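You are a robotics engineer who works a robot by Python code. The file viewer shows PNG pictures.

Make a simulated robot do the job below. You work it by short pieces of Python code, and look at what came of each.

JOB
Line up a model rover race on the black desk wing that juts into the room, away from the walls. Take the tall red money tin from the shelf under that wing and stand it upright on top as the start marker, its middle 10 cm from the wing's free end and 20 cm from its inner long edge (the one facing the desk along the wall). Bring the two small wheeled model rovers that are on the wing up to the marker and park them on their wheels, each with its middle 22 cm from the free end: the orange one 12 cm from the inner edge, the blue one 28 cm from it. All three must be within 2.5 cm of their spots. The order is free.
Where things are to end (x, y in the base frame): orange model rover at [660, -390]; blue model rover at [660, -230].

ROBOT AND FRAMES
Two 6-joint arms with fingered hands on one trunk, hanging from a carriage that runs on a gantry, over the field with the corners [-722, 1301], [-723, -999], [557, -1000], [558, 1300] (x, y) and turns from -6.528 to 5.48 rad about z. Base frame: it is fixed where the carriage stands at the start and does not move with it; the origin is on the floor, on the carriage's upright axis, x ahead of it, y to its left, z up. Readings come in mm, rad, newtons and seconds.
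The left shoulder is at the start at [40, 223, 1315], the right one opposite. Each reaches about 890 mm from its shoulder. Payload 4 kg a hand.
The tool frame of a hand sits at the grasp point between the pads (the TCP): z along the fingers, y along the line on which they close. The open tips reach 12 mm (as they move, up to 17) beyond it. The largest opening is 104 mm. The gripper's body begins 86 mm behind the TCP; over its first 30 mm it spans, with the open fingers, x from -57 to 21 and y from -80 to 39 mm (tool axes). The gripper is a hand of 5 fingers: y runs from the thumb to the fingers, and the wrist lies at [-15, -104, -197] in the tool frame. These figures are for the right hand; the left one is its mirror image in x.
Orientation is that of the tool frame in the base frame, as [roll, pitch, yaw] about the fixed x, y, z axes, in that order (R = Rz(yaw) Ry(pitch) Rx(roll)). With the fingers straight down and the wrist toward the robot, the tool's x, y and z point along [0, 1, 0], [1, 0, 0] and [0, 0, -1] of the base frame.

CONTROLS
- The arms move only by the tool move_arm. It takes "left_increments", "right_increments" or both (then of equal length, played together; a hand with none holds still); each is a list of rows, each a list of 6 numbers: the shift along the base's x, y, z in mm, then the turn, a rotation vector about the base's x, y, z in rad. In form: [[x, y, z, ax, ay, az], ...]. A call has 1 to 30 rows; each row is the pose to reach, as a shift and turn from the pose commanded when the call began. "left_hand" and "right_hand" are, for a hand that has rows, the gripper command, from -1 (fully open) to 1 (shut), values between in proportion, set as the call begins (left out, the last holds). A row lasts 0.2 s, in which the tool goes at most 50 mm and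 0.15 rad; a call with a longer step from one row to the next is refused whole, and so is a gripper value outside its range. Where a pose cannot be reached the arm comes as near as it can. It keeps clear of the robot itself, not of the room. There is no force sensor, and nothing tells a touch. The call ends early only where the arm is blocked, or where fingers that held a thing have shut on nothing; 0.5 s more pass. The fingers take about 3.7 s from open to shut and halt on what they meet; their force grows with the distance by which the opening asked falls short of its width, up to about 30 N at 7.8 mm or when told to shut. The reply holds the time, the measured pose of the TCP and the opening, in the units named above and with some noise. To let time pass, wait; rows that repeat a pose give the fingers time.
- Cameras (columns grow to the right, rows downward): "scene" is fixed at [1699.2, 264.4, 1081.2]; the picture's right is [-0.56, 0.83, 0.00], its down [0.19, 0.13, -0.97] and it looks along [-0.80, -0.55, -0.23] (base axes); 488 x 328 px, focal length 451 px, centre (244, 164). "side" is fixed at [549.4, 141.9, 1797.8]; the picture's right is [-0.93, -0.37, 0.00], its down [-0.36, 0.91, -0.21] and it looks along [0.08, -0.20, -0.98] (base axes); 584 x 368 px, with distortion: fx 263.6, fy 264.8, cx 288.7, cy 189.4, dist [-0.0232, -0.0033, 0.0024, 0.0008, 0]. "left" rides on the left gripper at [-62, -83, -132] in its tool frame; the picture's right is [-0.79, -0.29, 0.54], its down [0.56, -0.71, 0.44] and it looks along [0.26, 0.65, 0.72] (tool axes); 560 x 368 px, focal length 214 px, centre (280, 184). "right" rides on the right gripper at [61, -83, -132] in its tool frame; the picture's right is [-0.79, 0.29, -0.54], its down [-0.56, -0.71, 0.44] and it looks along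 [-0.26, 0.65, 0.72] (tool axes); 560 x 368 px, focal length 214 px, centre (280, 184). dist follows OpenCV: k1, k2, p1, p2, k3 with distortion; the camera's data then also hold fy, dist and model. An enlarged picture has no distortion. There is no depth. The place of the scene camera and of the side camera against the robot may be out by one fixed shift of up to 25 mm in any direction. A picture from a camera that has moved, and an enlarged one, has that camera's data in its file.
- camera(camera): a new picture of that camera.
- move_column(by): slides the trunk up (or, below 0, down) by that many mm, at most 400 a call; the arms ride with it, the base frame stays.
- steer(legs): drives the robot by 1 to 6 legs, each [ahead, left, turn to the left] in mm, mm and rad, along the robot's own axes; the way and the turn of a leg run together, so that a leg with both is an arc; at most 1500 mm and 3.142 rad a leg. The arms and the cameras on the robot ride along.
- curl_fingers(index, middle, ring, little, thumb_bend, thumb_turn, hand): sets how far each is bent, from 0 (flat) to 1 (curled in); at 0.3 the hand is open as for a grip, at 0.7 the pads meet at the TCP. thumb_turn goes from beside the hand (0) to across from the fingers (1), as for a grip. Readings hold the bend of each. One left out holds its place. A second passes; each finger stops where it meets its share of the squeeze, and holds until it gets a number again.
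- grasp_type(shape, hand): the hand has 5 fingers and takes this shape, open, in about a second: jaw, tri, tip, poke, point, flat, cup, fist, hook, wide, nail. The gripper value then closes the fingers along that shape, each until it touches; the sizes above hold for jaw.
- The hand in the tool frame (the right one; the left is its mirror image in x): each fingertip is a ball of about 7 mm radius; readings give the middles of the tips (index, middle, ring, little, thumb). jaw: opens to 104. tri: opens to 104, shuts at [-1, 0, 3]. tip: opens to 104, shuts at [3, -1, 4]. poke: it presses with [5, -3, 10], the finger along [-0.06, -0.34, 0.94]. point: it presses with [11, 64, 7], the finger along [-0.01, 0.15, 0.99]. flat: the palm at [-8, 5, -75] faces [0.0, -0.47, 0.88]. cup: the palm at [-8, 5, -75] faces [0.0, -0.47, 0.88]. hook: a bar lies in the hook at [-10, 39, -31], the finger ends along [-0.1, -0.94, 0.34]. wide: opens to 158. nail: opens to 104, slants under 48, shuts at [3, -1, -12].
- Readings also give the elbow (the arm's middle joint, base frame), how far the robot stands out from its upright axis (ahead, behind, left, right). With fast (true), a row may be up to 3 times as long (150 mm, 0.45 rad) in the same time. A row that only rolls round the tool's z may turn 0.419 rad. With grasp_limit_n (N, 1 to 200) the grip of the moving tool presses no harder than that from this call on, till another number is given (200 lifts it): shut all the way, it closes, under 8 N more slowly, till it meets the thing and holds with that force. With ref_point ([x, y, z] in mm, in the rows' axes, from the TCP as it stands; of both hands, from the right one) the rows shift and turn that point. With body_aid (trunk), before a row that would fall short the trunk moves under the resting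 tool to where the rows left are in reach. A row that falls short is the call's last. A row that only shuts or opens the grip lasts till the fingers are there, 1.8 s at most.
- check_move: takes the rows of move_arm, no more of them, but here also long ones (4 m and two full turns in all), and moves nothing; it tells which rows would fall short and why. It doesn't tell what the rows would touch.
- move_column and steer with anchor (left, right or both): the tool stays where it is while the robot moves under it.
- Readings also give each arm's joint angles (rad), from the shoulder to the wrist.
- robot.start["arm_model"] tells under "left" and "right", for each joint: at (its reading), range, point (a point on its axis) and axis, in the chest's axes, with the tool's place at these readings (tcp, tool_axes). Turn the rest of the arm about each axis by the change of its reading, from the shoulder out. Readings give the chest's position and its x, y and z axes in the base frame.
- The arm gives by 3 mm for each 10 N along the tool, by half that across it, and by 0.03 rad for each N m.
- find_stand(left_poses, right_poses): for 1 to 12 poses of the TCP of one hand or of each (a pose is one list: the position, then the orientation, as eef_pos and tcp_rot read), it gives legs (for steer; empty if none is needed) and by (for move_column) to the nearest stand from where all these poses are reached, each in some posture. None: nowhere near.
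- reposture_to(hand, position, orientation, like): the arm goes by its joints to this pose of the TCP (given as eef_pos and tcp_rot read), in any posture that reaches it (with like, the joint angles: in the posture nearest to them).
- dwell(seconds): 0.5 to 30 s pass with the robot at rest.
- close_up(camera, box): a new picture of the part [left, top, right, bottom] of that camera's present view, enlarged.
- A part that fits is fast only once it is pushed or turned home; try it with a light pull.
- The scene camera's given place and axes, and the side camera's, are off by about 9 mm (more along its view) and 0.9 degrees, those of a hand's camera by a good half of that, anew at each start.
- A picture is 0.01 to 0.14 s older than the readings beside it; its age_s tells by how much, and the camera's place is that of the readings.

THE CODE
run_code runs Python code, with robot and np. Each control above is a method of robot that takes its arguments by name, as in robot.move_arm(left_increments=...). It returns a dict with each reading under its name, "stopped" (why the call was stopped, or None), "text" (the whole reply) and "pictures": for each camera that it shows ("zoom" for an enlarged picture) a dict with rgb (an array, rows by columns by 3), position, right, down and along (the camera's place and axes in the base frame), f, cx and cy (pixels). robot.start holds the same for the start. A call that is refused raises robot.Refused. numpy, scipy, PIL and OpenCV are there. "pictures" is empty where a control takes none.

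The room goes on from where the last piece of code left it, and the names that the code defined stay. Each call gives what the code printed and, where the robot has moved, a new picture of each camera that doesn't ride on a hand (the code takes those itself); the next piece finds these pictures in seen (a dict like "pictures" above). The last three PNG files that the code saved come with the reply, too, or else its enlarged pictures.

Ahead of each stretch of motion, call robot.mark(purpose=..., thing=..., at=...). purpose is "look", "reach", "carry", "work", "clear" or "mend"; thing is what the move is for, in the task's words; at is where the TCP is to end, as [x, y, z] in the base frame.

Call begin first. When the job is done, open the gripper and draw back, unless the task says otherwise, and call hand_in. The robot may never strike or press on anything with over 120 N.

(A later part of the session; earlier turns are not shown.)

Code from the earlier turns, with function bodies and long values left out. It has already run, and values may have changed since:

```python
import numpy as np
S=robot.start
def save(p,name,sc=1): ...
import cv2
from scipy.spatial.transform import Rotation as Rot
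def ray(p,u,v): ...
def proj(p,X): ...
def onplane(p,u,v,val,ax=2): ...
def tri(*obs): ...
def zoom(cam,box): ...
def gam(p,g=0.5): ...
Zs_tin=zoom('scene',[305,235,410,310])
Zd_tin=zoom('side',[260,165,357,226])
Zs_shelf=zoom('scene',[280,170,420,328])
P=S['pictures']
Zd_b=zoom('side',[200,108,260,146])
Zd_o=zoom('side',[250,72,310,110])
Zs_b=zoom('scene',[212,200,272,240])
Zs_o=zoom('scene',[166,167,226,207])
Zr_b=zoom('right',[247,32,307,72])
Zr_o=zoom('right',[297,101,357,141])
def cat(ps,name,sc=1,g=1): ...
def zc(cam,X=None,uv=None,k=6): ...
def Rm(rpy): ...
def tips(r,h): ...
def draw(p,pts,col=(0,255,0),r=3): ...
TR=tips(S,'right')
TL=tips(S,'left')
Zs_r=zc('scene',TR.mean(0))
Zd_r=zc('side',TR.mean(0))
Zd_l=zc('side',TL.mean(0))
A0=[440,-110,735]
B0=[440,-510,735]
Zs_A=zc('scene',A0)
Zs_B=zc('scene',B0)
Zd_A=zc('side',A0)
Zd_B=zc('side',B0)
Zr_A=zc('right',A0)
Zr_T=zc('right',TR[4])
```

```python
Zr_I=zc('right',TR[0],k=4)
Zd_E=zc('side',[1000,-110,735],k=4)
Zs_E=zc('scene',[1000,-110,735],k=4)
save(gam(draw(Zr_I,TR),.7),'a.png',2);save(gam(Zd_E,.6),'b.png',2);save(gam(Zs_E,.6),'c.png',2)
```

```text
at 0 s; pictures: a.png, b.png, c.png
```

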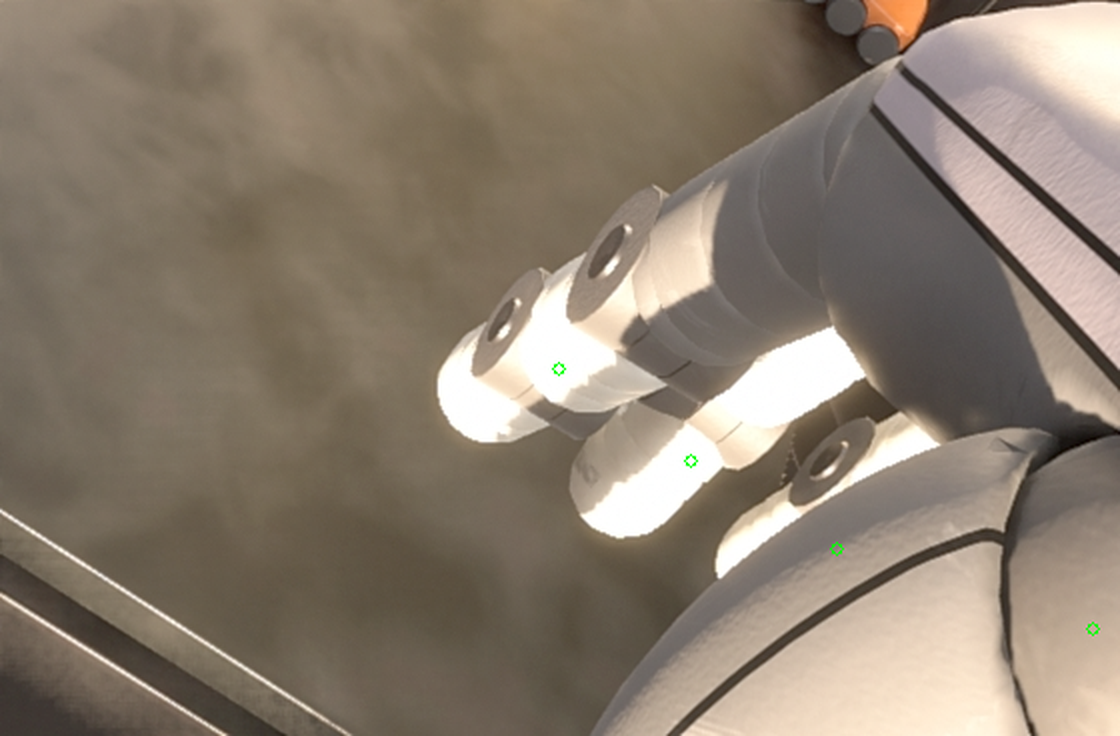

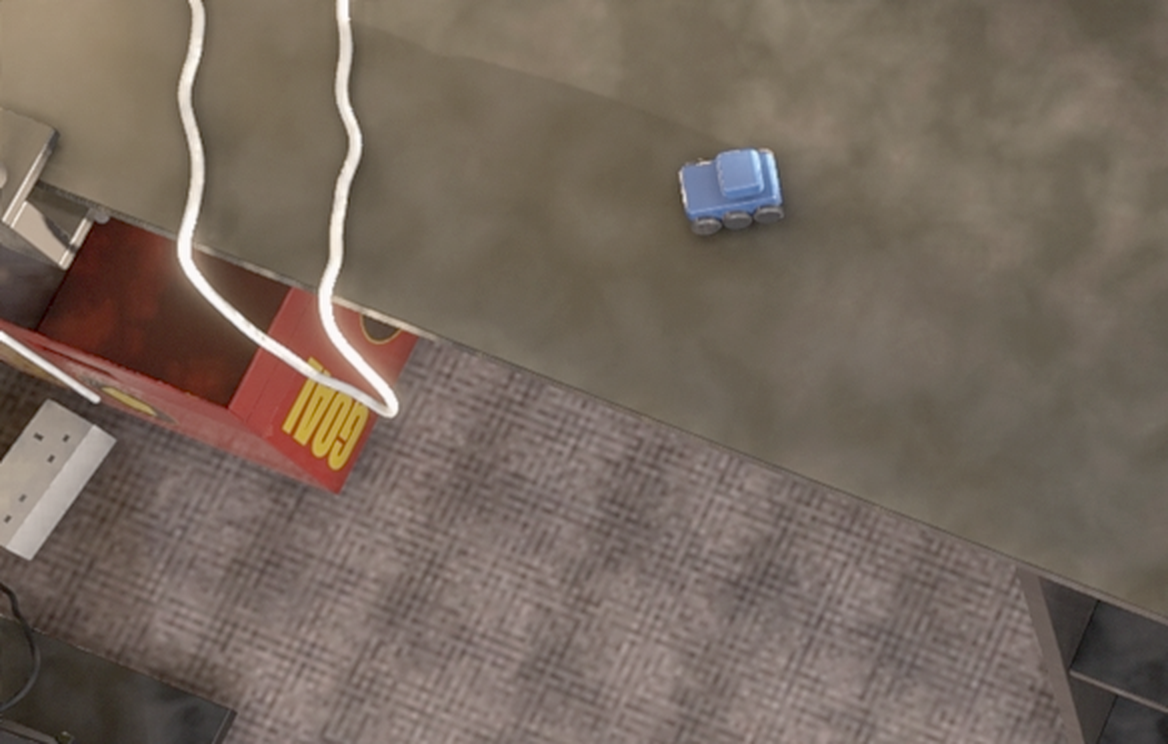

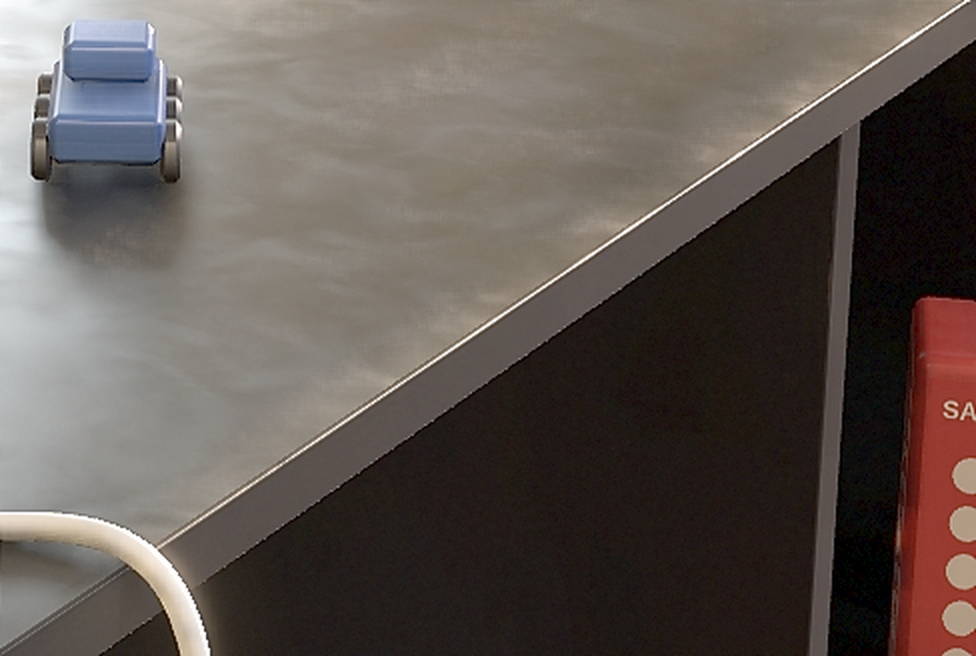

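```python
from scipy.optimize import least_squares
def corr(p,c):
    q=dict(p); Rc=np.array([p['right'],p['down'],p['along']]).T
    q['position']=np.array(p['position'])+Rc@c[:3]
    R2=Rc@Rot.from_rotvec(c[3:]).as_matrix()
    q['right'],q['down'],q['along']=R2.T
    return q
obs=[] # cam, pic, u, v, point name or xyz, sigma mm
def O(cam,p,u,v,pt,s=1.0,sc=1,off=0): obs.append((cam,p,(u-off)/sc,v/sc,pt,s))
for (u,v),X in zip([(567,374),(493,378),(421,354),(357,276),(709,332)],TR): O('scene',Zs_r,u,v,X,1.5,2)
O('side',Zd_r,493,468,TR[0],1.5,2);O('side',Zd_r,881,572,TR[4],1.5,2)
O('side',Zd_l,563,236,TL[0],1.5,2);O('side',Zd_l,995,475,TL[4],1.5,2)
O('right',Zr_T,965,240,TR[4],1.5,1.25,700);O('right',Zr_I,493,388,TR[0],1.2,2);O('right',Zr_I,625,484,TR[1],1.2,2)
O('scene',Zs_A,381,251,'A',1,1.5);O('side',Zd_A,358,251,'A',1,1.25);O('right',Zr_A,349,187,'A',1,1.25)
O('scene',Zs_B,1105,237,'B',1,1.5,732);O('side',Zd_B,1093,243,'B',1,1.25,730)
O('side',Zd_b,300,166,'bc');O('scene',Zs_b,250,97,'bc');O('right',Zr_b,311,146,'bc')
O('side',Zd_o,876,171,'oc',1,1,584);O('scene',Zs_o,746,117,'oc',1,1,488);O('right',Zr_o,863,153,'oc',1,1,560)
O('side',Zd_o,900,232,'ow',1,1,584);O('right',Zr_o,783,202,'ow',1,1,560)
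O('scene',Zs_tin,583,515,'sh',1.5,2);O('side',Zd_tin,768,524,'sh',1.5,2)
O('scene',Zs_tin,548,172,'tt',2,2);O('side',Zd_tin,680,411,'tt',2,2)
O('side',Zd_E,400,323,'outer',1,2);O('side',Zd_E,1000,556,'outer',1,2);O('scene',Zs_E,300,453,'outer',1,2);O('scene',Zs_E,800,113,'outer',1,2)
O('right',Zr_A,690,1,'outer',1,1.25);O('right',Zr_A,699,413,'end',1,1.25);O('right',Zr_I,345,732,'end',1,2)
O('right',Zr_o,940,2,'inner',1,1,560);O('side',Zd_o,590,37,'inner',1,1,584);O('side',Zd_o,1160,240,'inner',1,1,584);O('scene',Zs_o,970,93,'inner',1,1,488);O('scene',Zs_o,520,243,'inner',1,1,488)
names=['bc','oc','ow','sh','tt']
init={'bc':[960,-240,770],'oc':[833,-470,770],'ow':[815,-460,745],'sh':[448,-125,383],'tt':[508,-126,534]}
cams=['scene','side','right']
def unpack(x):
    C={c:x[6*i:6*i+6] for i,c in enumerate(cams)}
    sh=x[18:21]; h,yo,xe,yi=x[21:25]
    pts={n:x[25+3*i:28+3*i] for i,n in enumerate(names)}
    pts['A']=np.array([xe,yo,h]);pts['B']=np.array([xe,yi,h])
    return C,sh,h,yo,xe,yi,pts
def res(x,verbose=False):
    C,sh,h,yo,xe,yi,pts=unpack(x); r=[]
    for cam,p,u,v,pt,s in obs:
        o,d=ray(corr(p,C[cam]),u,v)
        if isinstance(pt,str) and pt in('outer','inner','end'):
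            X,e={'outer':(pts['A'],[1,0,0]),'inner':(pts['B'],[1,0,0]),'end':(pts['A'],[0,1,0])}[pt]
            n=np.cross(d,e);n/=np.linalg.norm(n); e=np.array([(X-o)@n])
        else:
            X=pts[pt] if isinstance(pt,str) else pt
            e=(X-o)-d*((X-o)@d)
        if verbose: print(cam,pt if isinstance(pt,str) else 'tip',e.round(1))
        r+=list(e/s)
    for c in ('scene','side'):
        Rc=np.array([P[c]['right'],P[c]['down'],P[c]['along']])
        r+=list((C[c][:3]-Rc@sh)/[5,5,8]); r+=list(C[c][3:]/0.01)
    r+=list(C['right'][:3]/4)+list(C['right'][3:]/0.007)+list(sh/12)+[(xe-440)/2,(yi+510)/2]
    return np.array(r)
x0=np.r_[np.zeros(21),735,-110,440,-510,np.concatenate([init[n] for n in names])]
sol=least_squares(res,x0,x_scale='jac')
C,sh,h,yo,xe,yi,pts=unpack(sol.x)
np.set_printoptions(suppress=True,precision=3,linewidth=150)
res(sol.x,True)
sd=np.sqrt(np.diag(np.linalg.inv(sol.jac.T@sol.jac)))
print(C,sh,h,yo,xe,yi,pts,sd[21:],sol.cost)
```

```text
scene tip [ 0.2 -0.4 -0.2]
scene tip [-0.1 -0.2  1.3]
scene tip [-0.4  0.8 -0. ]
scene tip [ 0.2 -0.2 -0.7]
scene tip [-0.   0.2 -0.4]
side tip [ 0.7 -0.3  0.1]
side tip [ 1.9 -0.5 -0.3]
side tip [-2.3 -0.  -0.3]
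side tip [1.6 1.6 0.5]
right tip [1.8 0.2 0.2]
right tip [ 0.1 -0.6  0.3]
right tip [0.5 0.  0.5]
scene A [-0.3  0.7  0.2]
side A [-0.5  0.5 -0.1]
right A [-0.8  0.5 -0.2]
scene B [ 0.5 -0.8  0.1]
side B [-0.4  0.   0. ]
side bc [-0.1  0.2 -0.1]
scene bc [-0.   0.1 -0.1]
right bc [ 0.1 -0.3  0.2]
side oc [0.3 0.  0. ]
scene oc [-0.2  0.3 -0.2]
right oc [-0.  -0.4  0.1]
side ow [ 0.  -0.1  0.1]
right ow [-0.   0.1 -0.1]
scene sh [ 0.1 -0.2  0. ]
side sh [-0.1  0.2 -0. ]
scene tt [ 0.  -0.2  0. ]
side tt [-0.   0.2 -0. ]
side outer [0.5]
side outer [1.3]
scene outer [0.3]
scene outer [-0.1]
right outer [-0.3]
right end [-0.5]
right end [-0.1]
right inner [0.]
side inner [-0.3]
side inner [-0.3]
scene inner [0.2]
scene inner [-0.5]
{'scene': array([-3.242, -0.17 , -8.977, -0.   , -0.002, -0.014]), 'side': array([-7.179, -8.132, -0.268,  0.   ,  0.002, -0.004]), 'right': array([ 6.813, -2.432, -5.612, -0.001,  0.002, -0.001])} [ 7.83  -1.583  1.916] 740.9639124543594 -105.0316841651093 447.7864810290121 -509.02479241312227 {'bc': array([ 970.021, -241.778,  773.316]), 'oc': array([ 840.072, -474.856,  772.744]), 'ow': array([ 824.072, -463.578,  750.232]), 'sh': array([ 455.283, -125.877,  390.507]), 'tt': array([ 515.125, -127.976,  541.007]), 'A': array([ 447.786, -105.032,  740.964]), 'B': array([ 447.786, -509.025,  740.964])} [1.038 0.82  0.836 1.104 1.644 1.205 1.851 1.382 1.247 1.594 1.728 1.46  2.194 2.242 1.753 2.8   2.33  1.833 2.853] 20.6578023286879
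at 0 s; pictures: none, as the robot has not moved
```

```python
def res2(x):
    r=res(x); r[-2]*=0.15; r[-1]*=0.5; return r
sol=least_squares(res2,sol.x,x_scale='jac')
C,sh,h,yo,xe,yi,pts=unpack(sol.x)
print(C,sh,h,yo,xe,yi,pts,sol.cost)
cs=lambda p:corr(p,C['scene']); cd=lambda p:corr(p,C['side']); cr=lambda p:corr(p,C['right'])
Zs_t6=zc('scene',[490,-165,465],k=5); Zd_t6=zc('side',[490,-140,465],k=10)
save(gam(Zs_t6,.55),'a.png',2.5);save(gam(Zd_t6,.55),'b.png',2)
zs=pts['sh'][2]
print('shelf other corner',onplane(cd(Zd_tin),153/2,286/2,zs))
print('shelf inner pt',onplane(cd(Zd_tin),795/2,455/2,zs), onplane(cs(Zs_tin),537/2,497/2,zs))
print('panel bottoms',onplane(cd(Zd_tin),680/2,633/2,0),onplane(cd(Zd_tin),700/2,641/2,0),onplane(cd(Zd_tin),163/2,430/2,0),onplane(cd(Zd_tin),184/2,438/2,0))
print('underside',onplane(cs(Zs_E),500/2,377/2,yo,1))
```

```text
{'scene': array([-3.247, -0.45 , -9.951, -0.001, -0.002, -0.014]), 'side': array([-5.594, -7.944, -0.458,  0.001, -0.001, -0.004]), 'right': array([ 7.135, -2.315, -4.49 ,  0.001,  0.001,  0.   ])} [ 7.081 -1.776  2.111] 741.1355559962955 -104.70227291115134 449.40433356549244 -508.60846668545935 {'bc': array([ 971.291, -241.313,  773.951]), 'oc': array([ 841.254, -474.448,  773.058]), 'ow': array([ 825.378, -463.209,  750.469]), 'sh': array([ 457.132, -125.444,  390.944]), 'tt': array([ 516.601, -127.611,  541.258]), 'A': array([ 449.404, -104.702,  741.136]), 'B': array([ 449.404, -508.608,  741.136])} 11.583470573362629
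shelf other corner [ 755.185 -125.002  390.944]
shelf inner pt [ 456.61  -159.646  390.944] [ 454.449 -142.787  390.944]
panel bottoms [ 454.478 -121.313    0.   ] [ 442.331 -121.243    0.   ] [ 772.263 -121.103    0.   ] [ 759.237 -121.244    0.   ]
underside [1005.335 -104.702  725.361]
at 0 s; pictures: a.png, b.png
```

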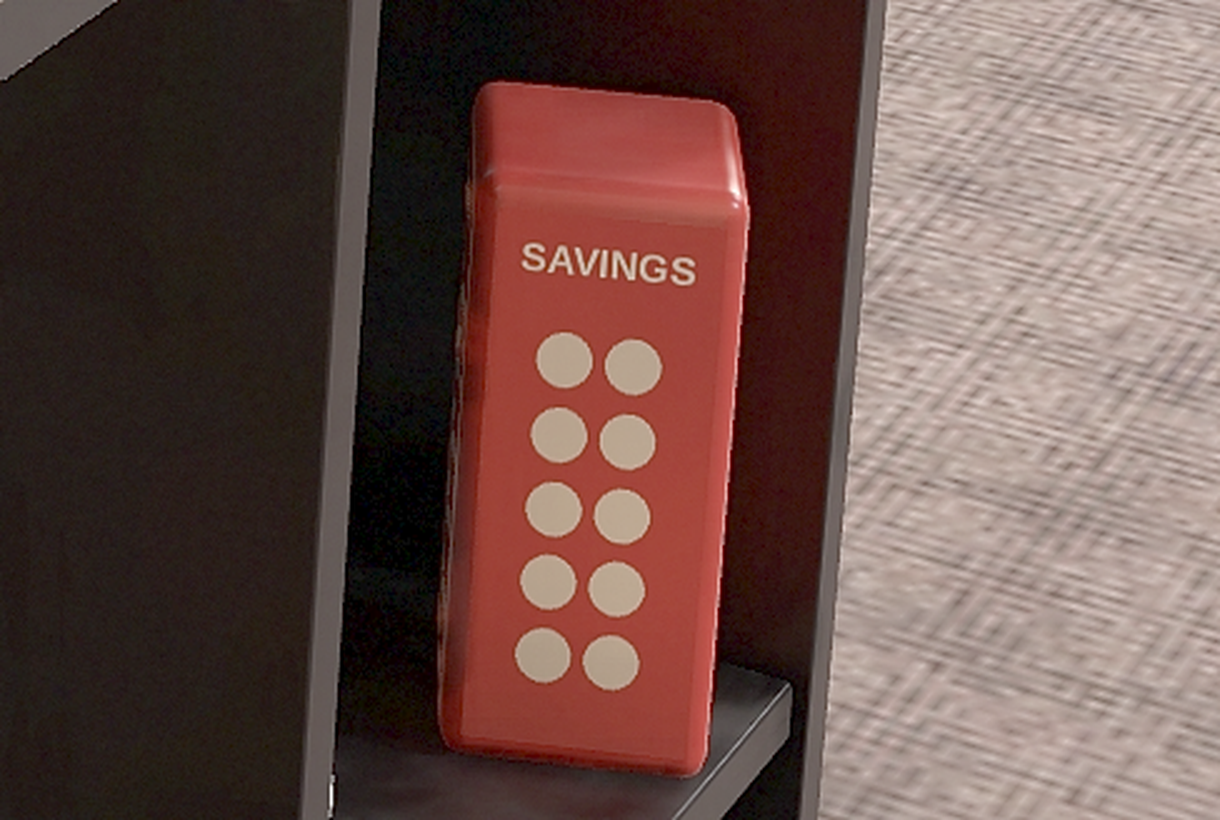

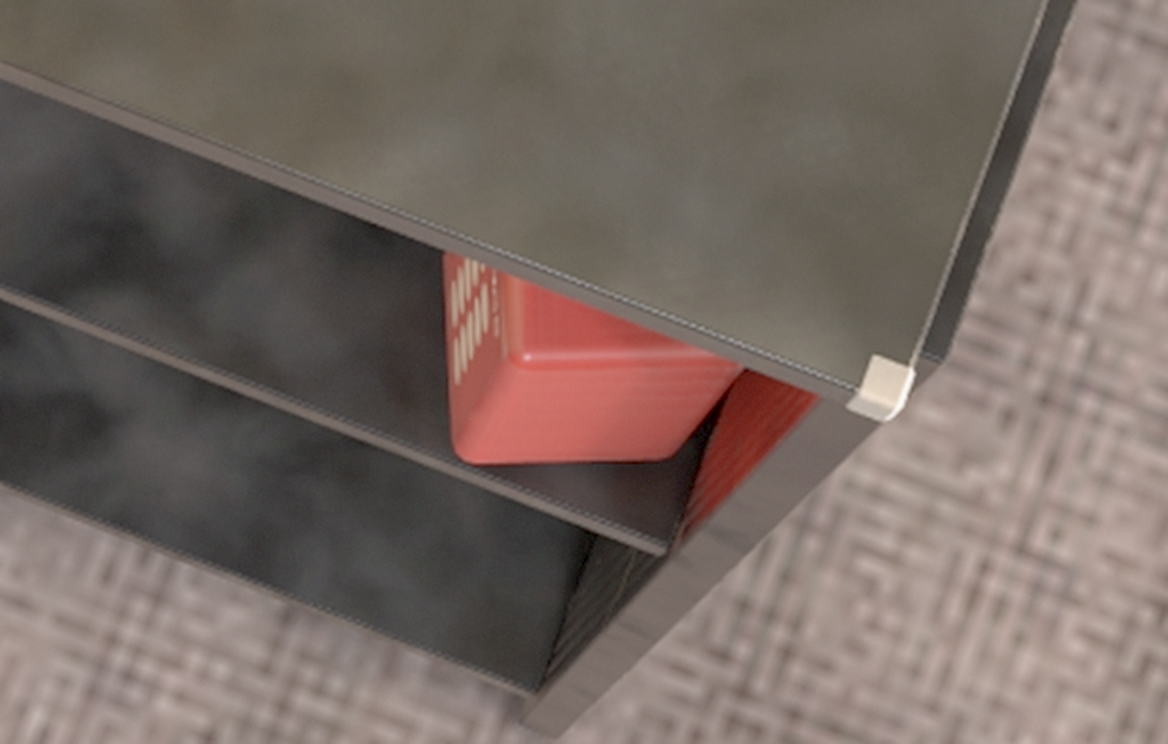

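```python
for uv in [(455,465),(480,464),(660,461),(676,460),(443,255),(452,430),(680,530),(715,425),(666,550)]: print(uv,onplane(cd(Zd_t6),uv[0]/2,uv[1]/2,zs+2))
for uv in [(440,750),(465,755),(690,777),(706,779),(790,685),(720,661)]: print(uv,onplane(cs(Zs_t6),uv[0]/2.5,uv[1]/2.5,zs))
# silhouette fit with rounded box
def sdf(X,prm):
    cx,cy,th,a,b,H,r=prm
    c,s=np.cos(th),np.sin(th); d=X-np.array([cx,cy,zs+H/2])
    q=np.abs(np.stack([d[:,0]*c+d[:,1]*s,-d[:,0]*s+d[:,1]*c,d[:,2]],1))-(np.array([a,b,H])/2-r)
    return np.linalg.norm(np.maximum(q,0),axis=1)+np.minimum(q.max(1),0)-r
sil=[(cs(Zs_t6),u/2.5,v/2.5) for u,v in [(746,250),(727,500),(711,720),(670,775),(480,757),(440,700),(452,450),(466,200),(472,130),(520,83),(700,98),(741,150)]]+[(cd(Zd_t6),u/2,v/2) for u,v in [(444,265),(452,430),(490,464),(650,461),(695,432),(738,380)]]
def rr(prm):
    out=[]
    for p,u,v in sil:
        o,d=ray(p,u,v); t0=(np.array([500,-165,465])-o)@d
        X=o+np.outer(t0+np.linspace(-130,130,1041),d); out.append(sdf(X,prm).min())
    return np.r_[out,(prm[6]-5)*.5]
s2=least_squares(rr,[505,-163,.42,56,56,150,5],diff_step=1e-3); print(s2.x,s2.fun)
TIN=s2.x
def tincorners(prm):
    cx,cy,th,a,b,H,r=prm; e1=np.array([np.cos(th),np.sin(th)]);e2=np.array([-e1[1],e1[0]])
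    return np.array([[cx,cy]+i*a/2*e1+j*b/2*e2 for i,j in[(1,1),(-1,1),(-1,-1),(1,-1)]])
print(tincorners(TIN),np.degrees(TIN[2]))
```

```text
(455, 465) [ 519.244 -124.053  392.944]
(480, 464) [ 512.999 -126.831  392.944]
(660, 461) [ 467.616 -145.752  392.944]
(676, 460) [ 463.651 -147.624  392.944]
(443, 255) [ 542.83  -177.627  392.944]
(452, 430) [ 523.4   -132.816  392.944]
(680, 530) [ 456.041 -129.902  392.944]
(715, 425) [ 457.054 -160.663  392.944]
(666, 550) [ 457.703 -123.337  392.944]
(440, 750) [ 535.323 -183.273  390.944]
(465, 755) [ 533.976 -177.467  390.944]
(690, 777) [ 511.923 -129.808  390.944]
(706, 779) [ 510.558 -126.37   390.944]
(790, 685) [ 455.274 -125.521  390.944]
(720, 661) [ 453.995 -143.78   390.944]
[ 502.286 -164.112    0.406   63.453   62.21   152.568    7.896] [-0.27  -0.093  0.229 -1.623 -0.902 -0.067 -0.341  0.306 -0.005 -0.127  0.112  0.072  0.69   0.565 -0.164  0.214 -0.06   0.085  1.448]
[[ 519.154 -123.007]
 [ 460.856 -148.061]
 [ 485.418 -205.216]
 [ 543.717 -180.163]] 23.255376376782138
at 0 s; pictures: none, as the robot has not moved
```

```python
print('chair hole',tri((cs(P['scene']),250/2.5,180/2.5),(cr(P['right']),945/2,180/2)))
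print('chair hole top',tri((cs(P['scene']),252/2.5,132/2.5),(cr(P['right']),990/2,135/2)))
print('lamp clamp',tri((cs(P['scene']),402/2.5,735/2.5),(cd(P['side']),358/2.5,330/2.5)))
# rover wheels
zw=h+9
bw=[onplane(cd(Zd_b),u,v,zw) for u,v in[(261,236),(299,229),(337,221)]]
bw2=[onplane(cr(Zr_b),u,v,zw) for u,v in[(218,138),(227,168),(236,201)]]
ow=[onplane(cd(Zd_o),u-584,v,zw) for u,v in[(900,232),(919,202),(937,173)]]
ow2=[onplane(cr(Zr_o),u-560,v,zw) for u,v in[(783,202),(819,238),(856,274)]]
ow3=[onplane(cs(Zs_o),u-488,v,zw) for u,v in[(724,205),(686,194),(651,184)]]
for w in (bw,bw2,ow,ow2,ow3):
    w=np.array(w);d=w[0]-w[2];print(w.round(1).tolist(),np.degrees(np.arctan2(d[1],d[0])))
zb=h+21
bb=np.array([onplane(cd(Zd_b),u,v,zb) for u,v in[(229,163),(238,217),(351,195),(342,143)]]);print(bb,bb.mean(0))
ob=np.array([onplane(cd(Zd_o),u-584,v,zb) for u,v in[(832,203),(886,229),(937,144),(882,118)]]);print(ob,ob.mean(0))
Zc1=zoom('side',[180,0,360,114]);Zc2=zoom('right',[320,0,560,180])
save(gam(Zc1,.5),'a.png',2);save(gam(Zc2,.6),'b.png',2);Zc3=zoom('scene',[0,0,200,240]);save(gam(Zc3,.6),'c.png',2)
```

```text
chair hole (array([ 941.6, -716.1, 1044.7]), [3.2, 3.2])
chair hole top (array([ 948.3, -700.1, 1096.8]), [0.7, 0.7])
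lamp clamp (array([1322.8,  -98.5,  776.3]), [25.5, 25.5])
[[983.1, -213.3, 750.1], [968.8, -222.6, 750.1], [954.6, -232.3, 750.1]] 33.78173541213878
[[983.5, -212.6, 750.1], [970.6, -221.5, 750.1], [956.1, -231.0, 750.1]] 33.95428467893608
[[825.4, -463.3, 750.1], [823.1, -480.7, 750.1], [820.9, -497.6, 750.1]] 82.44828097416368
[[826.1, -463.5, 750.1], [823.5, -479.9, 750.1], [821.2, -496.8, 750.1]] 81.75812158024367
[[861.9, -466.7, 750.1], [859.9, -484.4, 750.1], [858.1, -500.9, 750.1]] 83.64609426969146
[[1005.827 -235.673  762.136]
 [ 991.364 -213.721  762.136]
 [ 949.408 -241.645  762.136]
 [ 963.299 -262.901  762.136]] [ 977.475 -238.485  762.136]
[[ 856.55  -458.609  762.136]
 [ 828.843 -455.501  762.136]
 [ 823.379 -504.091  762.136]
 [ 851.721 -507.175  762.136]] [ 840.123 -481.344  762.136]
at 0 s; pictures: a.png, b.png, c.png
```

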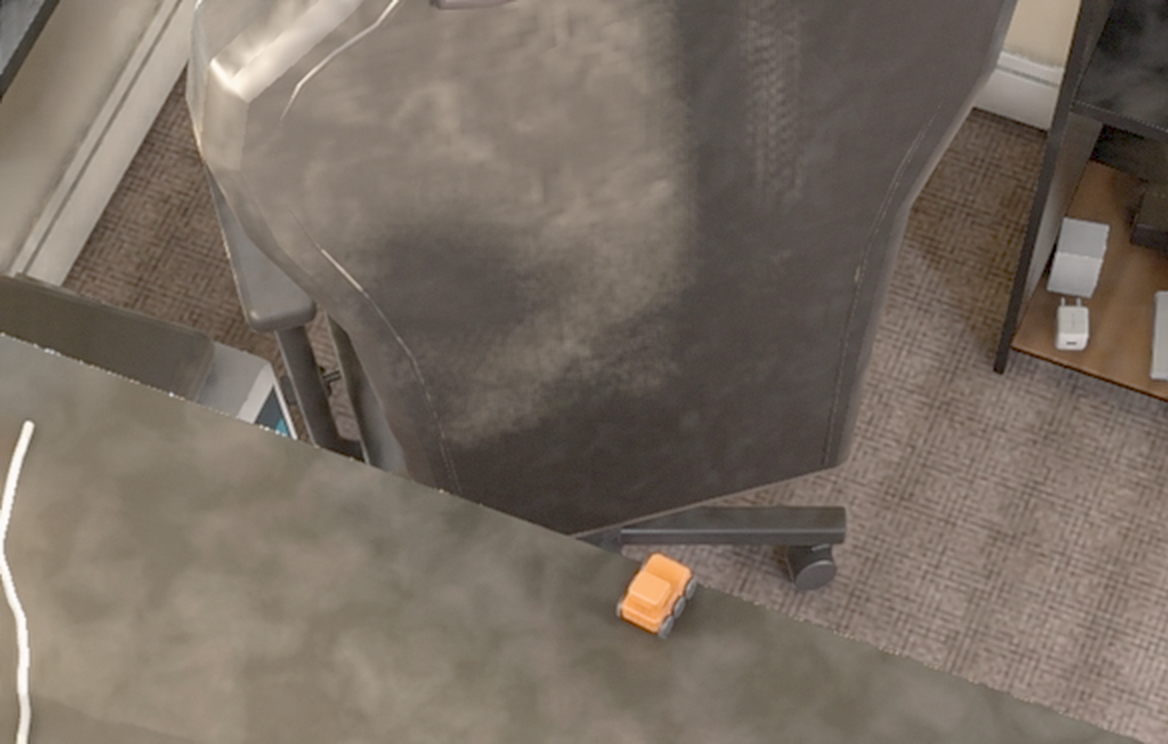

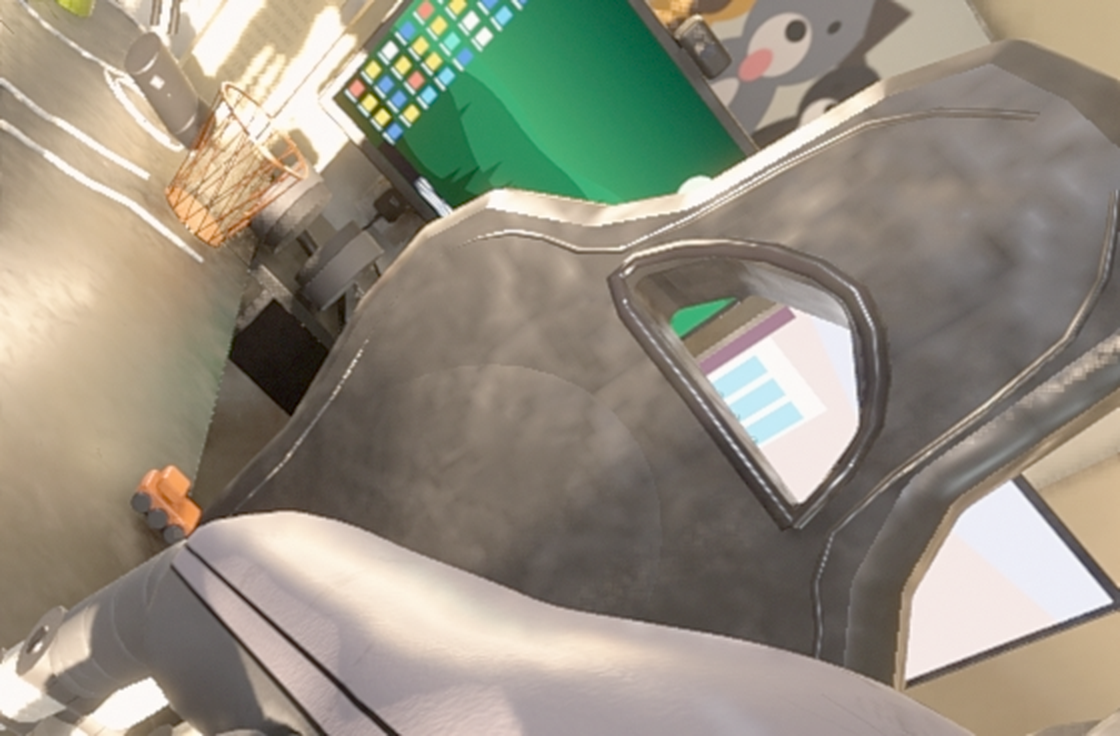

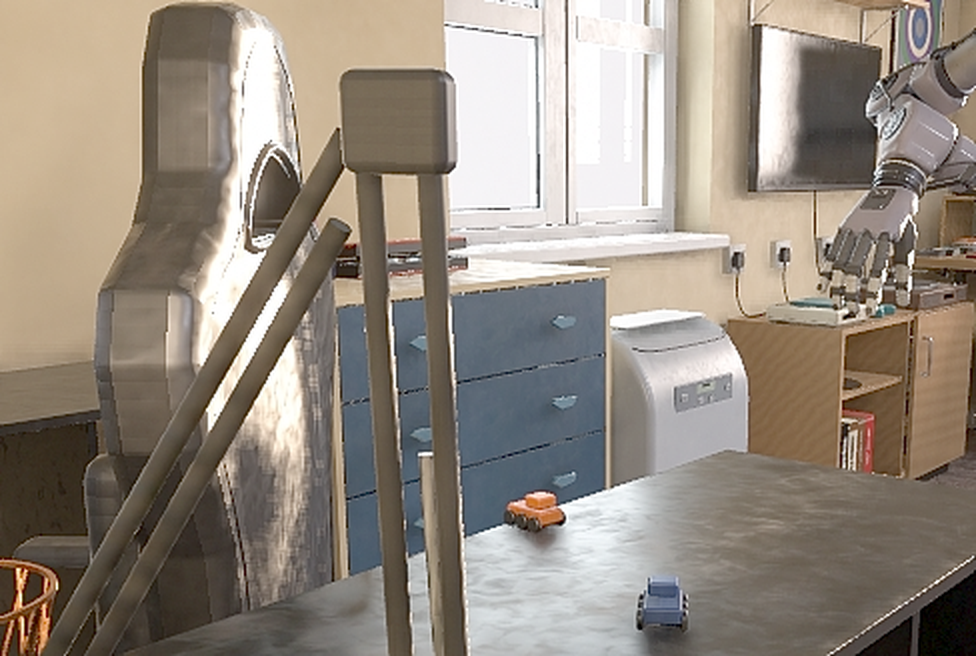

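```python
AM=S['arm_model']; JI=[0,1,3,4,5,6]
def rod(a,t):
    a=np.array(a)/np.linalg.norm(a);K=np.array([[0,-a[2],a[1]],[a[2],0,-a[0]],[-a[1],a[0],0]])
    return np.eye(3)+np.sin(t)*K+(1-np.cos(t))*K@K
def fk(hand,q):
    m=AM[hand];R=np.eye(3);t=np.zeros(3);ps=[];axs=[]
    for i in JI:
        p=np.array(m['point'][i]);ps.append(R@p+t);axs.append(R@np.array(m['axis'][i]))
        Ri=rod(m['axis'][i],q[i]-m['at'][i]); t=R@(p-Ri@p)+t; R=R@Ri
    return R@np.array(m['tcp'])+t,R@np.array(m['tool_axes']).T,np.array(ps),np.array(axs)
def Rz(t): return rod([0,0,1],t)
def ik(hand,pos,R,st,q0):
    c=np.array([st[0],st[1],st[3]]);Rc=Rz(st[2]);p=Rc.T@(np.array(pos)-c);Rt=Rc.T@R
    q=np.array(q0,float);rg=np.array(AM[hand]['range'])
    for it in range(60):
        t,Rr,ps,ax=fk(hand,q); e=np.r_[(p-t)/300,Rot.from_matrix(Rt@Rr.T).as_rotvec()]
        if np.linalg.norm(e)<1e-3: break
        J=np.vstack([np.cross(ax,t-ps).T/300,ax.T]); dq=np.linalg.solve(J.T@J+1e-3*np.eye(6),J.T@e)
        dq*=min(1,.5/np.abs(dq).max()); q[JI]+=dq; q=np.clip(q,rg[:,0],rg[:,1])
    mg=np.minimum(q-rg[:,0],rg[:,1]-q)[JI].min()
    return q,np.linalg.norm(e),mg,ps@Rc.T+c
def Rdown(deg):
    a=np.radians(deg);y=np.array([np.cos(a),np.sin(a),0]);z=np.array([0,0,-1.]);return np.array([np.cross(y,z),y,z]).T
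def Rside(deg,pitch):
    # y (closing) horizontal at azimuth deg; left hand, index up; fingers pitched down by pitch
    a=np.radians(deg);y=np.array([np.cos(a),np.sin(a),0]);zh=np.array([np.sin(a),-np.cos(a),0]);pt=np.radians(pitch)
    z=zh*np.cos(pt)+np.array([0,0,-np.sin(pt)]);return np.array([np.cross(y,z),y,z]).T
qL0=S['left_joint angles'];qR0=S['right_joint angles']
for st in [(300,300,-45),(350,300,-60),(400,350,-80),(300,200,-30),(330,100,-20),(330,0,0),(400,50,-30),(300,100,0),(450,100,-45)]:
  for zc_ in (900,1000):
    s=(st[0],st[1],np.radians(st[2]),zc_)
    q,e,mg,ps=ik('left',[505,-163,490],Rside(-66.7,15),s,qL0)
    q2,e2,mg2,ps2=ik('left',[540,-30,500],Rside(-66.7,15),s,q)
    s3=(st[0],st[1],np.radians(st[2]),zc_+380)
    q3,e3,mg3,ps3=ik('left',[545,-310,840],Rside(-30,15),s3,q2)
    print(st,zc_,q.round(2),round(e,3),round(mg,2),'elb',ps[2].round(),'|',round(e2,3),round(mg2,2),'|',q3.round(2),round(e3,3),round(mg3,2))
```

```text
(300, 300, -45) 900 [ 0.22 -0.4   0.    1.35  0.88 -1.2  -0.05] 0.162 0.0 elb [461. 264. 598.] | 0.0 0.12 | [ 0.44 -0.4   0.    0.83  0.96 -0.24 -0.14] 0.539 0.0
(300, 300, -45) 1000 [ 0.4  -0.34  0.    0.8   1.2  -1.   -0.42] 0.0 0.06 elb [514. 239. 713.] | 0.001 0.21 | [ 0.61 -0.36  0.    0.35  2.49 -0.3  -1.51] 0.357 0.04
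(350, 300, -60) 900 [ 0.04 -0.39  0.    1.64  0.89 -1.09  0.07] 0.0 0.01 elb [471. 276. 583.] | 0.0 0.23 | [ 0.27 -0.4   0.    1.1   0.54 -0.16  0.3 ] 0.378 0.0
(350, 300, -60) 1000 [ 0.13 -0.26  0.    1.24  1.18 -0.92 -0.24] 0.0 0.14 elb [521. 269. 674.] | 0.0 0.31 | [ 0.67 -0.25  0.    0.03  2.86 -0.59 -1.92] 0.141 0.0
(400, 350, -80) 900 [-0.03 -0.23  0.    1.76  0.88 -0.8   0.28] 0.0 0.17 elb [553. 316. 564.] | 0.0 0.33 | [ 0.29 -0.4   0.    1.14  0.37 -0.03  0.67] 0.217 0.0
(400, 350, -80) 1000 [ 0.04 -0.13  0.    1.39  1.28 -0.65 -0.11] 0.0 0.28 elb [592. 299. 660.] | 0.0 0.41 | [ 0.54 -0.31  0.    0.39  0.37  0.48  0.84] 0.118 0.09
(300, 200, -30) 900 [ 0.04 -0.4   0.    1.53  0.75 -1.53 -0.14] 0.466 0.0 elb [416. 235. 585.] | 0.0 0.06 | [ 0.01 -0.4   0.    1.35  0.58 -0.73 -0.13] 1.008 0.0
(300, 200, -30) 1000 [ 0.19 -0.4   0.    1.03  0.98 -1.27 -0.4 ] 0.117 0.0 elb [458. 211. 695.] | 0.0 0.16 | [ 0.38 -0.4   0.    0.56  1.61 -0.42 -0.91] 0.32 0.0
(330, 100, -20) 900 [-0.18 -0.4   0.    1.78  0.66 -1.85 -0.24] 0.605 0.0 elb [372. 179. 583.] | 0.0 0.09 | [-0.31 -0.4   0.    1.72  0.48 -1.18 -0.32] 1.207 0.0
(330, 100, -20) 1000 [-0.06 -0.4   0.    1.33  0.84 -1.55 -0.43] 0.227 0.0 elb [409. 165. 682.] | 0.0 0.18 | [-0.06 -0.4   0.    1.07  1.03 -0.75 -0.6 ] 0.629 0.0
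(330, 0, 0) 900 [-0.21 -0.4   0.    1.78  0.53 -2.01 -0.41] 0.7 0.0 elb [335.  89. 584.] | 0.228 0.0 | [-0.45 -0.4   0.    1.89  0.33 -1.66 -0.48] 1.384 0.0
(330, 0, 0) 1000 [-0.09 -0.4   0.    1.32  0.68 -1.85 -0.54] 0.324 0.0 elb [372.  89. 682.] | 0.0 0.0 | [-0.25 -0.4   0.    1.26  0.76 -1.16 -0.6 ] 0.751 0.0
(400, 50, -30) 900 [-0.47 -0.4   0.    2.06  0.75 -1.82 -0.29] 0.468 0.0 elb [379. 164. 604.] | 0.0 0.26 | [-0.53 -0.4   0.    1.92  0.64 -1.16 -0.42] 1.016 0.0
(400, 50, -30) 1000 [-0.36 -0.4   0.    1.66  0.94 -1.53 -0.44] 0.084 0.0 elb [406. 149. 693.] | 0.0 0.34 | [-0.34 -0.4   0.    1.39  1.1  -0.79 -0.64] 0.499 0.0
(300, 100, 0) 900 [-0.11 -0.4   0.    1.61  0.36 -2.01 -0.39] 1.097 0.0 elb [336. 189. 582.] | 0.351 0.0 | [-0.33 -0.4   0.    1.91 -0.04 -1.71 -0.47] 2.043 0.0
(300, 100, 0) 1000 [ 0.1  -0.4   0.    1.    0.63 -1.63 -0.54] 0.616 0.0 elb [402. 189. 688.] | 0.069 0.0 | [-0.05 -0.4   0.    0.94  0.76 -0.92 -0.6 ] 1.045 0.0
(450, 100, -45) 900 [-0.56 -0.4   0.    2.1   0.74 -1.61 -0.31] 0.587 0.0 elb [441. 235. 615.] | 0.0 0.12 | [-0.52 -0.4   0.    1.89  0.7  -0.9  -0.42] 1.011 0.0
(450, 100, -45) 1000 [-0.44 -0.4   0.    1.7   0.98 -1.3  -0.45] 0.172 0.0 elb [464. 211. 701.] | 0.0 0.25 | [-0.31 -0.4   0.    1.35  1.34 -0.55 -0.78] 0.47 0.0
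at 0 s; pictures: none, as the robot has not moved
```

```python
ORG=np.array([841.5,-482.]);BLU=np.array([979.,-238.])
for st in [(390,0,0,1315),(390,60,0,1315),(410,40,-.2,1315)]:
    q=qR0;print(st)
    for pos,a in [([*ORG,830],-7.5),([*ORG,758],-7.5),([750,-435,810],40),([662,-390,758],90),([662,-390,830],90),([820,-310,840],60),([*BLU,830],33.8),([*BLU,758],33.8),([662,-230,810],0),([662,-230,758],0),([662,-230,850],0)]:
        q,e,mg,ps=ik('right',pos,Rdown(a),st,q);print('  ',np.round(pos),a,q.round(2),round(e,3),round(mg,2),ps[2].round())
for st in [(370,300,-90),(370,250,-95),(400,280,-100)]:
    q=qL0;print(st)
    for pos,a,pt,zz in [([640,-60,820],-66.7,15,1315),([640,-60,505],-66.7,15,1000),([580,-130,490],-66.7,15,1000),([503,-163,490],-66.7,15,1000),([530,-30,505],-66.7,15,1000),([530,-30,880],-66.7,15,1375),([544,-310,860],-66.7,15,1375),([544,-310,840],-66.7,15,1375),([544,-310,840],-45,15,1375),([544,-310,840],-66.7,15,1300)]:
        q,e,mg,ps=ik('left',pos,Rside(a,pt),(st[0],st[1],np.radians(st[2]),zz),q);print('  ',np.round(pos),a,q.round(2),round(e,3),round(mg,2),ps[2].round(),ps[4].round())
```

```text
(390, 0, 0, 1315)
   [ 842. -482.  830.] -7.5 [-0.15  0.67  0.    1.74  0.48 -0.94  0.3 ] 0.0 0.77 [ 421. -436. 1044.]
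   [ 842. -482.  758.] -7.5 [-0.09  0.53  0.    1.52  0.45 -0.8   0.14] 0.0 0.93 [ 435. -397. 1017.]
   [ 750 -435  810] 40 [-0.41  0.96  0.    1.86  1.27 -0.78 -0.66] 0.0 0.65 [ 378. -504. 1121.]
   [ 662 -390  758] 90 [-0.33  0.78  0.    1.76  1.41 -1.33 -1.58] 0.0 0.67 [ 379. -465. 1074.]
   [ 662 -390  830] 90 [-0.47  1.09  0.    1.98  1.62 -1.14 -1.43] 0.0 0.54 [ 385. -528. 1160.]
   [ 820 -310  840] 60 [ 0.    0.49  0.    1.87  1.   -1.42 -0.87] 0.0 0.59 [ 461. -384. 1011.]
   [ 979. -238.  830.] 33.8 [ 0.39  0.06  0.    1.41  0.43 -1.26 -0.62] 0.0 0.47 [ 588. -245. 1009.]
   [ 979. -238.  758.] 33.8 [ 0.4   0.06  0.    1.16  0.46 -1.05 -0.72] 0.001 0.46 [ 593. -243. 1011.]
   [ 662 -230  810] 0 [-0.62 -0.24  0.    2.27 -0.08 -0.99 -0.18] 0.0 0.17 [ 259. -143. 1026.]
   [ 662 -230  758] 0 [-0.61 -0.19  0.    2.09 -0.08 -0.83 -0.12] 0.0 0.22 [ 260. -160. 1021.]
   [ 662 -230  850] 0 [-0.61 -0.29  0.    2.39 -0.1  -1.13 -0.23] 0.0 0.12 [ 265. -126. 1027.]
(390, 60, 0, 1315)
   [ 842. -482.  830.] -7.5 [-0.13  0.8   0.    1.61  0.66 -0.83  0.22] 0.0 0.9 [ 428. -409. 1073.]
   [ 842. -482.  758.] -7.5 [-0.04  0.64  0.    1.38  0.64 -0.73  0.02] 0.0 1.04 [ 449. -368. 1038.]
   [ 750 -435  810] 40 [-0.39  1.07  0.    1.69  1.54 -0.75 -0.88] 0.001 0.76 [ 395. -465. 1151.]
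   [ 662 -390  758] 90 [-0.3   0.88  0.    1.6   1.54 -1.34 -1.73] 0.0 0.67 [ 395. -428. 1096.]
   [ 662 -390  830] 90 [-0.48  1.21  0.    1.81  1.81 -1.13 -1.63] 0.0 0.67 [ 401. -485. 1193.]
   [ 820 -310  840] 60 [ 0.    0.66  0.    1.77  1.19 -1.34 -0.95] 0.001 0.67 [ 461. -374. 1043.]
   [ 979. -238.  830.] 33.8 [ 0.4   0.2   0.    1.37  0.57 -1.25 -0.65] 0.0 0.6 [ 590. -232. 1017.]
   [ 979. -238.  758.] 33.8 [ 0.43  0.18  0.    1.11  0.6  -1.06 -0.79] 0.001 0.58 [ 599. -223. 1020.]
   [ 662 -230  810] 0 [-0.66  0.12  0.    2.26  0.04 -0.95  0.09] 0.0 0.25 [ 244. -203. 1027.]
   [ 662 -230  758] 0 [-0.63  0.09  0.    2.08  0.04 -0.8   0.06] 0.0 0.43 [ 252. -194. 1021.]
   [ 662 -230  850] 0 [-0.67  0.14  0.    2.39  0.04 -1.07  0.12] 0.001 0.13 [ 243. -212. 1029.]
(410, 40, -0.2, 1315)
   [ 842. -482.  830.] -7.5 [ 0.14  0.45  0.    1.58  0.5  -1.07 -0.08] 0.0 0.85 [ 447. -348. 1013.]
   [ 842. -482.  758.] -7.5 [ 0.17  0.38  0.    1.34  0.49 -0.89 -0.2 ] 0.001 0.78 [ 462. -327. 1005.]
   [ 750 -435  810] 40 [-0.04  0.68  0.    1.69  1.17 -1.19 -0.91] 0.0 0.81 [ 380. -401. 1046.]
   [ 662 -390  758] 90 [-0.04  0.57  0.    1.59  1.2  -1.67 -1.73] 0.0 0.34 [ 387. -371. 1024.]
   [ 662 -390  830] 90 [-0.09  0.73  0.    1.82  1.38 -1.67 -1.54] 0.0 0.34 [ 366. -414. 1058.]
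   [ 820 -310  840] 60 [ 0.21  0.28  0.    1.7   0.89 -1.63 -1.09] 0.0 0.38 [ 482. -298.  997.]
   [ 979. -238.  830.] 33.8 [ 0.51 -0.07  0.    1.23  0.39 -1.28 -0.79] 0.0 0.33 [ 601. -200. 1031.]
   [ 979. -238.  758.] 33.8 [ 0.55 -0.06  0.    0.95  0.44 -1.05 -0.9 ] 0.0 0.34 [ 610. -206. 1038.]
   [ 662 -230  810] 0 [-0.52 -0.19  0.    2.24  0.05 -1.1  -0.36] 0.0 0.21 [ 279.  -93. 1007.]
   [ 662 -230  758] 0 [-0.52 -0.15  0.    2.07  0.07 -0.93 -0.34] 0.0 0.25 [ 277. -107. 1004.]
   [ 662 -230  850] 0 [-0.5  -0.23  0.    2.36  0.02 -1.24 -0.38] 0.0 0.15 [ 289.  -82. 1007.]
(370, 300, -90)
   [640 -60 820] -66.7 [-0.48  0.64  0.    1.66  2.55 -0.46 -0.67] 0.001 0.31 [ 797.  362. 1056.] [777. 113. 857.]
   [640 -60 505] -66.7 [-0.48  0.64  0.    1.66  2.55 -0.46 -0.67] 0.001 0.31 [797. 362. 741.] [777. 113. 542.]
   [ 580 -130  490] -66.7 [-0.29  0.36  0.    1.65  1.89 -0.46 -0.23] 0.001 0.76 [713. 325. 683.] [717.  43. 527.]
   [ 503 -163  490] -66.7 [-0.22  0.1   0.    1.65  1.48 -0.49 -0.06] 0.0 0.5 [628. 304. 659.] [640.  10. 527.]
   [530 -30 505] -66.7 [-0.59  0.29  0.    1.91  1.89 -0.39 -0.33] 0.0 0.57 [692. 417. 709.] [667. 143. 542.]
   [530 -30 880] -66.7 [-0.59  0.29  0.    1.91  1.89 -0.39 -0.33] 0.0 0.57 [ 692.  417. 1084.] [667. 143. 917.]
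   [ 544 -310  860] -66.7 [ 0.27  0.17  0.    1.07  1.7  -0.57 -0.25] 0.0 0.57 [ 651.  142. 1056.] [ 681. -137.  897.]
   [ 544 -310  840] -66.7 [ 0.32  0.18  0.    0.91  1.85 -0.6  -0.44] 0.001 0.58 [ 653.  124. 1063.] [ 681. -137.  877.]
   [ 544 -310  840] -45 [ 0.15  0.06  0.    1.18  1.85 -0.15 -0.41] 0.001 0.46 [ 613.  179. 1040.] [608. -99. 877.]
   [ 544 -310  840] -66.7 [ 0.18  0.15  0.    1.37  1.35 -0.56  0.14] 0.0 0.55 [645. 169. 971.] [ 681. -137.  877.]
(370, 250, -95)
   [640 -60 820] -66.7 [-0.82  0.62  0.    2.07  1.46 -0.03  0.35] 0.226 0.33 [ 831.  338. 1118.] [746. 105. 913.]
   [640 -60 505] -66.7 [-0.82  0.62  0.    2.07  1.46 -0.03  0.35] 0.226 0.33 [831. 338. 803.] [746. 105. 598.]
   [ 580 -130  490] -66.7 [-0.5   0.51  0.    1.69  2.5  -0.38 -0.71] 0.0 0.36 [767. 291. 722.] [717.  43. 527.]
   [ 503 -163  490] -66.7 [-0.41  0.21  0.    1.79  1.72 -0.36 -0.19] 0.0 0.61 [669. 292. 680.] [640.  10. 527.]
   [530 -30 505] -66.7 [-0.75  0.44  0.    1.85  2.7  -0.39 -1.03] 0.0 0.16 [752. 367. 752.] [667. 143. 542.]
   [530 -30 880] -66.7 [-0.75  0.44  0.    1.85  2.7  -0.39 -1.03] 0.0 0.16 [ 752.  367. 1127.] [667. 143. 917.]
   [ 544 -310  860] -66.7 [ 0.01  0.27  0.    1.37  1.75 -0.46 -0.16] 0.0 0.67 [ 677.  150. 1043.] [ 681. -137.  897.]
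   [ 544 -310  840] -66.7 [ 0.05  0.27  0.    1.25  1.9  -0.49 -0.33] 0.0 0.67 [ 676.  137. 1045.] [ 681. -137.  877.]
   [ 544 -310  840] -45 [-0.08  0.12  0.    1.43  1.81 -0.05 -0.29] 0.0 0.52 [ 630.  183. 1032.] [608. -99. 877.]
   [ 544 -310  840] -66.7 [-0.06  0.26  0.    1.62  1.36 -0.44  0.26] 0.0 0.66 [676. 172. 966.] [ 681. -137.  877.]
(400, 280, -100)
   [640 -60 820] -66.7 [-0.81  0.51  0.    2.06  1.28 -0.01  0.48] 0.189 0.34 [ 842.  347. 1101.] [751. 110. 903.]
   [640 -60 505] -66.7 [-0.81  0.51  0.    2.06  1.28 -0.01  0.48] 0.189 0.34 [842. 347. 786.] [751. 110. 588.]
   [ 580 -130  490] -66.7 [-0.49  0.5   0.    1.67  2.62 -0.32 -0.82] 0.0 0.24 [794. 286. 719.] [717.  43. 527.]
   [ 503 -163  490] -66.7 [-0.39  0.18  0.    1.78  1.64 -0.29 -0.13] 0.0 0.58 [689. 292. 675.] [640.  10. 527.]
   [530 -30 505] -66.7 [-0.73  0.39  0.    1.85  2.78 -0.33 -1.11] 0.0 0.09 [774. 366. 743.] [667. 143. 542.]
   [530 -30 880] -66.7 [-0.73  0.39  0.    1.85  2.78 -0.33 -1.11] 0.0 0.09 [ 774.  366. 1118.] [667. 143. 917.]
   [ 544 -310  860] -66.7 [ 0.02  0.28  0.    1.35  1.77 -0.38 -0.15] 0.0 0.68 [ 700.  148. 1045.] [ 681. -137.  897.]
   [ 544 -310  840] -66.7 [ 0.06  0.28  0.    1.22  1.96 -0.42 -0.36] 0.0 0.69 [ 699.  135. 1047.] [ 681. -137.  877.]
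   [ 544 -310  840] -45 [-0.05  0.11  0.    1.41  1.66  0.03 -0.13] 0.001 0.51 [ 647.  181. 1032.] [608. -99. 877.]
   [ 544 -310  840] -66.7 [-0.05  0.26  0.    1.6   1.29 -0.37  0.34] 0.0 0.66 [697. 172. 966.] [ 681. -137.  877.]
at 0 s; pictures: none, as the robot has not moved
```

```python
print('drawers floor',onplane(cd(P['side']),310/2.5,728/2.5,0),onplane(cd(P['side']),228/2.5,918/2.5,0))
print('wall desk edge',onplane(cd(P['side']),200/2.5,500/2.5,h),onplane(cd(P['side']),55/2.5,755/2.5,h))
print('wood leg',onplane(P['left'],358/2,678/2,0))
print('blue drawers',onplane(cd(P['side']),945/2.5,192/2.5,0),onplane(cd(P['side']),1335/2.5,348/2.5,0))
print('cable',onplane(cd(P['side']),455/2.5,290/2.5,h),onplane(cd(P['side']),450/2.5,350/2.5,h))
```

```text
drawers floor [1453.598  792.52     0.   ] [1433.623 1270.18     0.   ]
wall desk edge [1432.722  280.117  741.136] [1444.114  714.826  741.136]
wood leg [ 888.753 1820.617    0.   ]
blue drawers [  387.764 -1320.855     0.   ] [ -860.167 -1270.211     0.   ]
cable [1203.683 -213.609  741.136] [1160.097 -109.162  741.136]
at 0 s; pictures: none, as the robot has not moved
```

```python
def show(r):
    global L
    L=r
    print('stopped:',r['stopped'],'t',r['clock'],'robot',r['robot x, y, heading'],'chest',r['chest position'])
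    for hd in('left','right'):
        print(hd,r[hd+'_eef_pos'],r[hd+'_tcp_rot'],'w',r[hd+'_gripper_width'],r[hd+'_shape'],'q',r[hd+'_joint angles'])
robot.mark(purpose='reach',thing='orange model rover',at=[841,-482,758])
show(robot.steer(legs=[[390,60,0]]))
show(robot.grasp_type(shape='tri',hand='right'))
print(L['right_fingertips'],L['right_bend'])
R1=robot.camera(camera='right')['pictures']['right']
save(draw(cr(R1),[pts['oc'],pts['bc']]),'a.png',2)
```

```text
stopped: None t 2.6 robot [391.8, 57.9, -0.01] chest [391.5, 59.7, 1315.3]
left [988.9, 477.2, 964.2] [3.14, 0.003, 1.558] w 103.7 jaw q [0.436, 0.44, 0.0, 1.609, 0.438, -1.396, 0.017]
right [718.6, -308.6, 921.2] [3.141, 0.0, 1.56] w 103.8 jaw q [-0.738, 1.047, 0.0, 2.4, 0.202, -0.934, 0.918]
stopped: None t 3.5 robot [392.3, 58.0, -0.01] chest [392.0, 59.9, 1315.3]
left [989.3, 477.6, 964.3] [3.14, 0.003, 1.558] w 103.7 jaw q [0.436, 0.44, 0.0, 1.609, 0.438, -1.395, 0.017]
right [719.0, -308.4, 921.2] [3.141, 0.0, 1.56] w 103.9 tri q [-0.738, 1.045, 0.0, 2.4, 0.201, -0.934, 0.918]
[[11.2, 58.2, 3.0], [-9.5, 59.8, 4.0], [-25.6, -7.0, -50.0], [-42.8, -10.8, -56.7], [0.7, -58.7, 2.1]] [0.3, 0.3, 0.92, 0.92, 0.3, 0.98]
at 4 s; pictures: scene, side, a.png
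```

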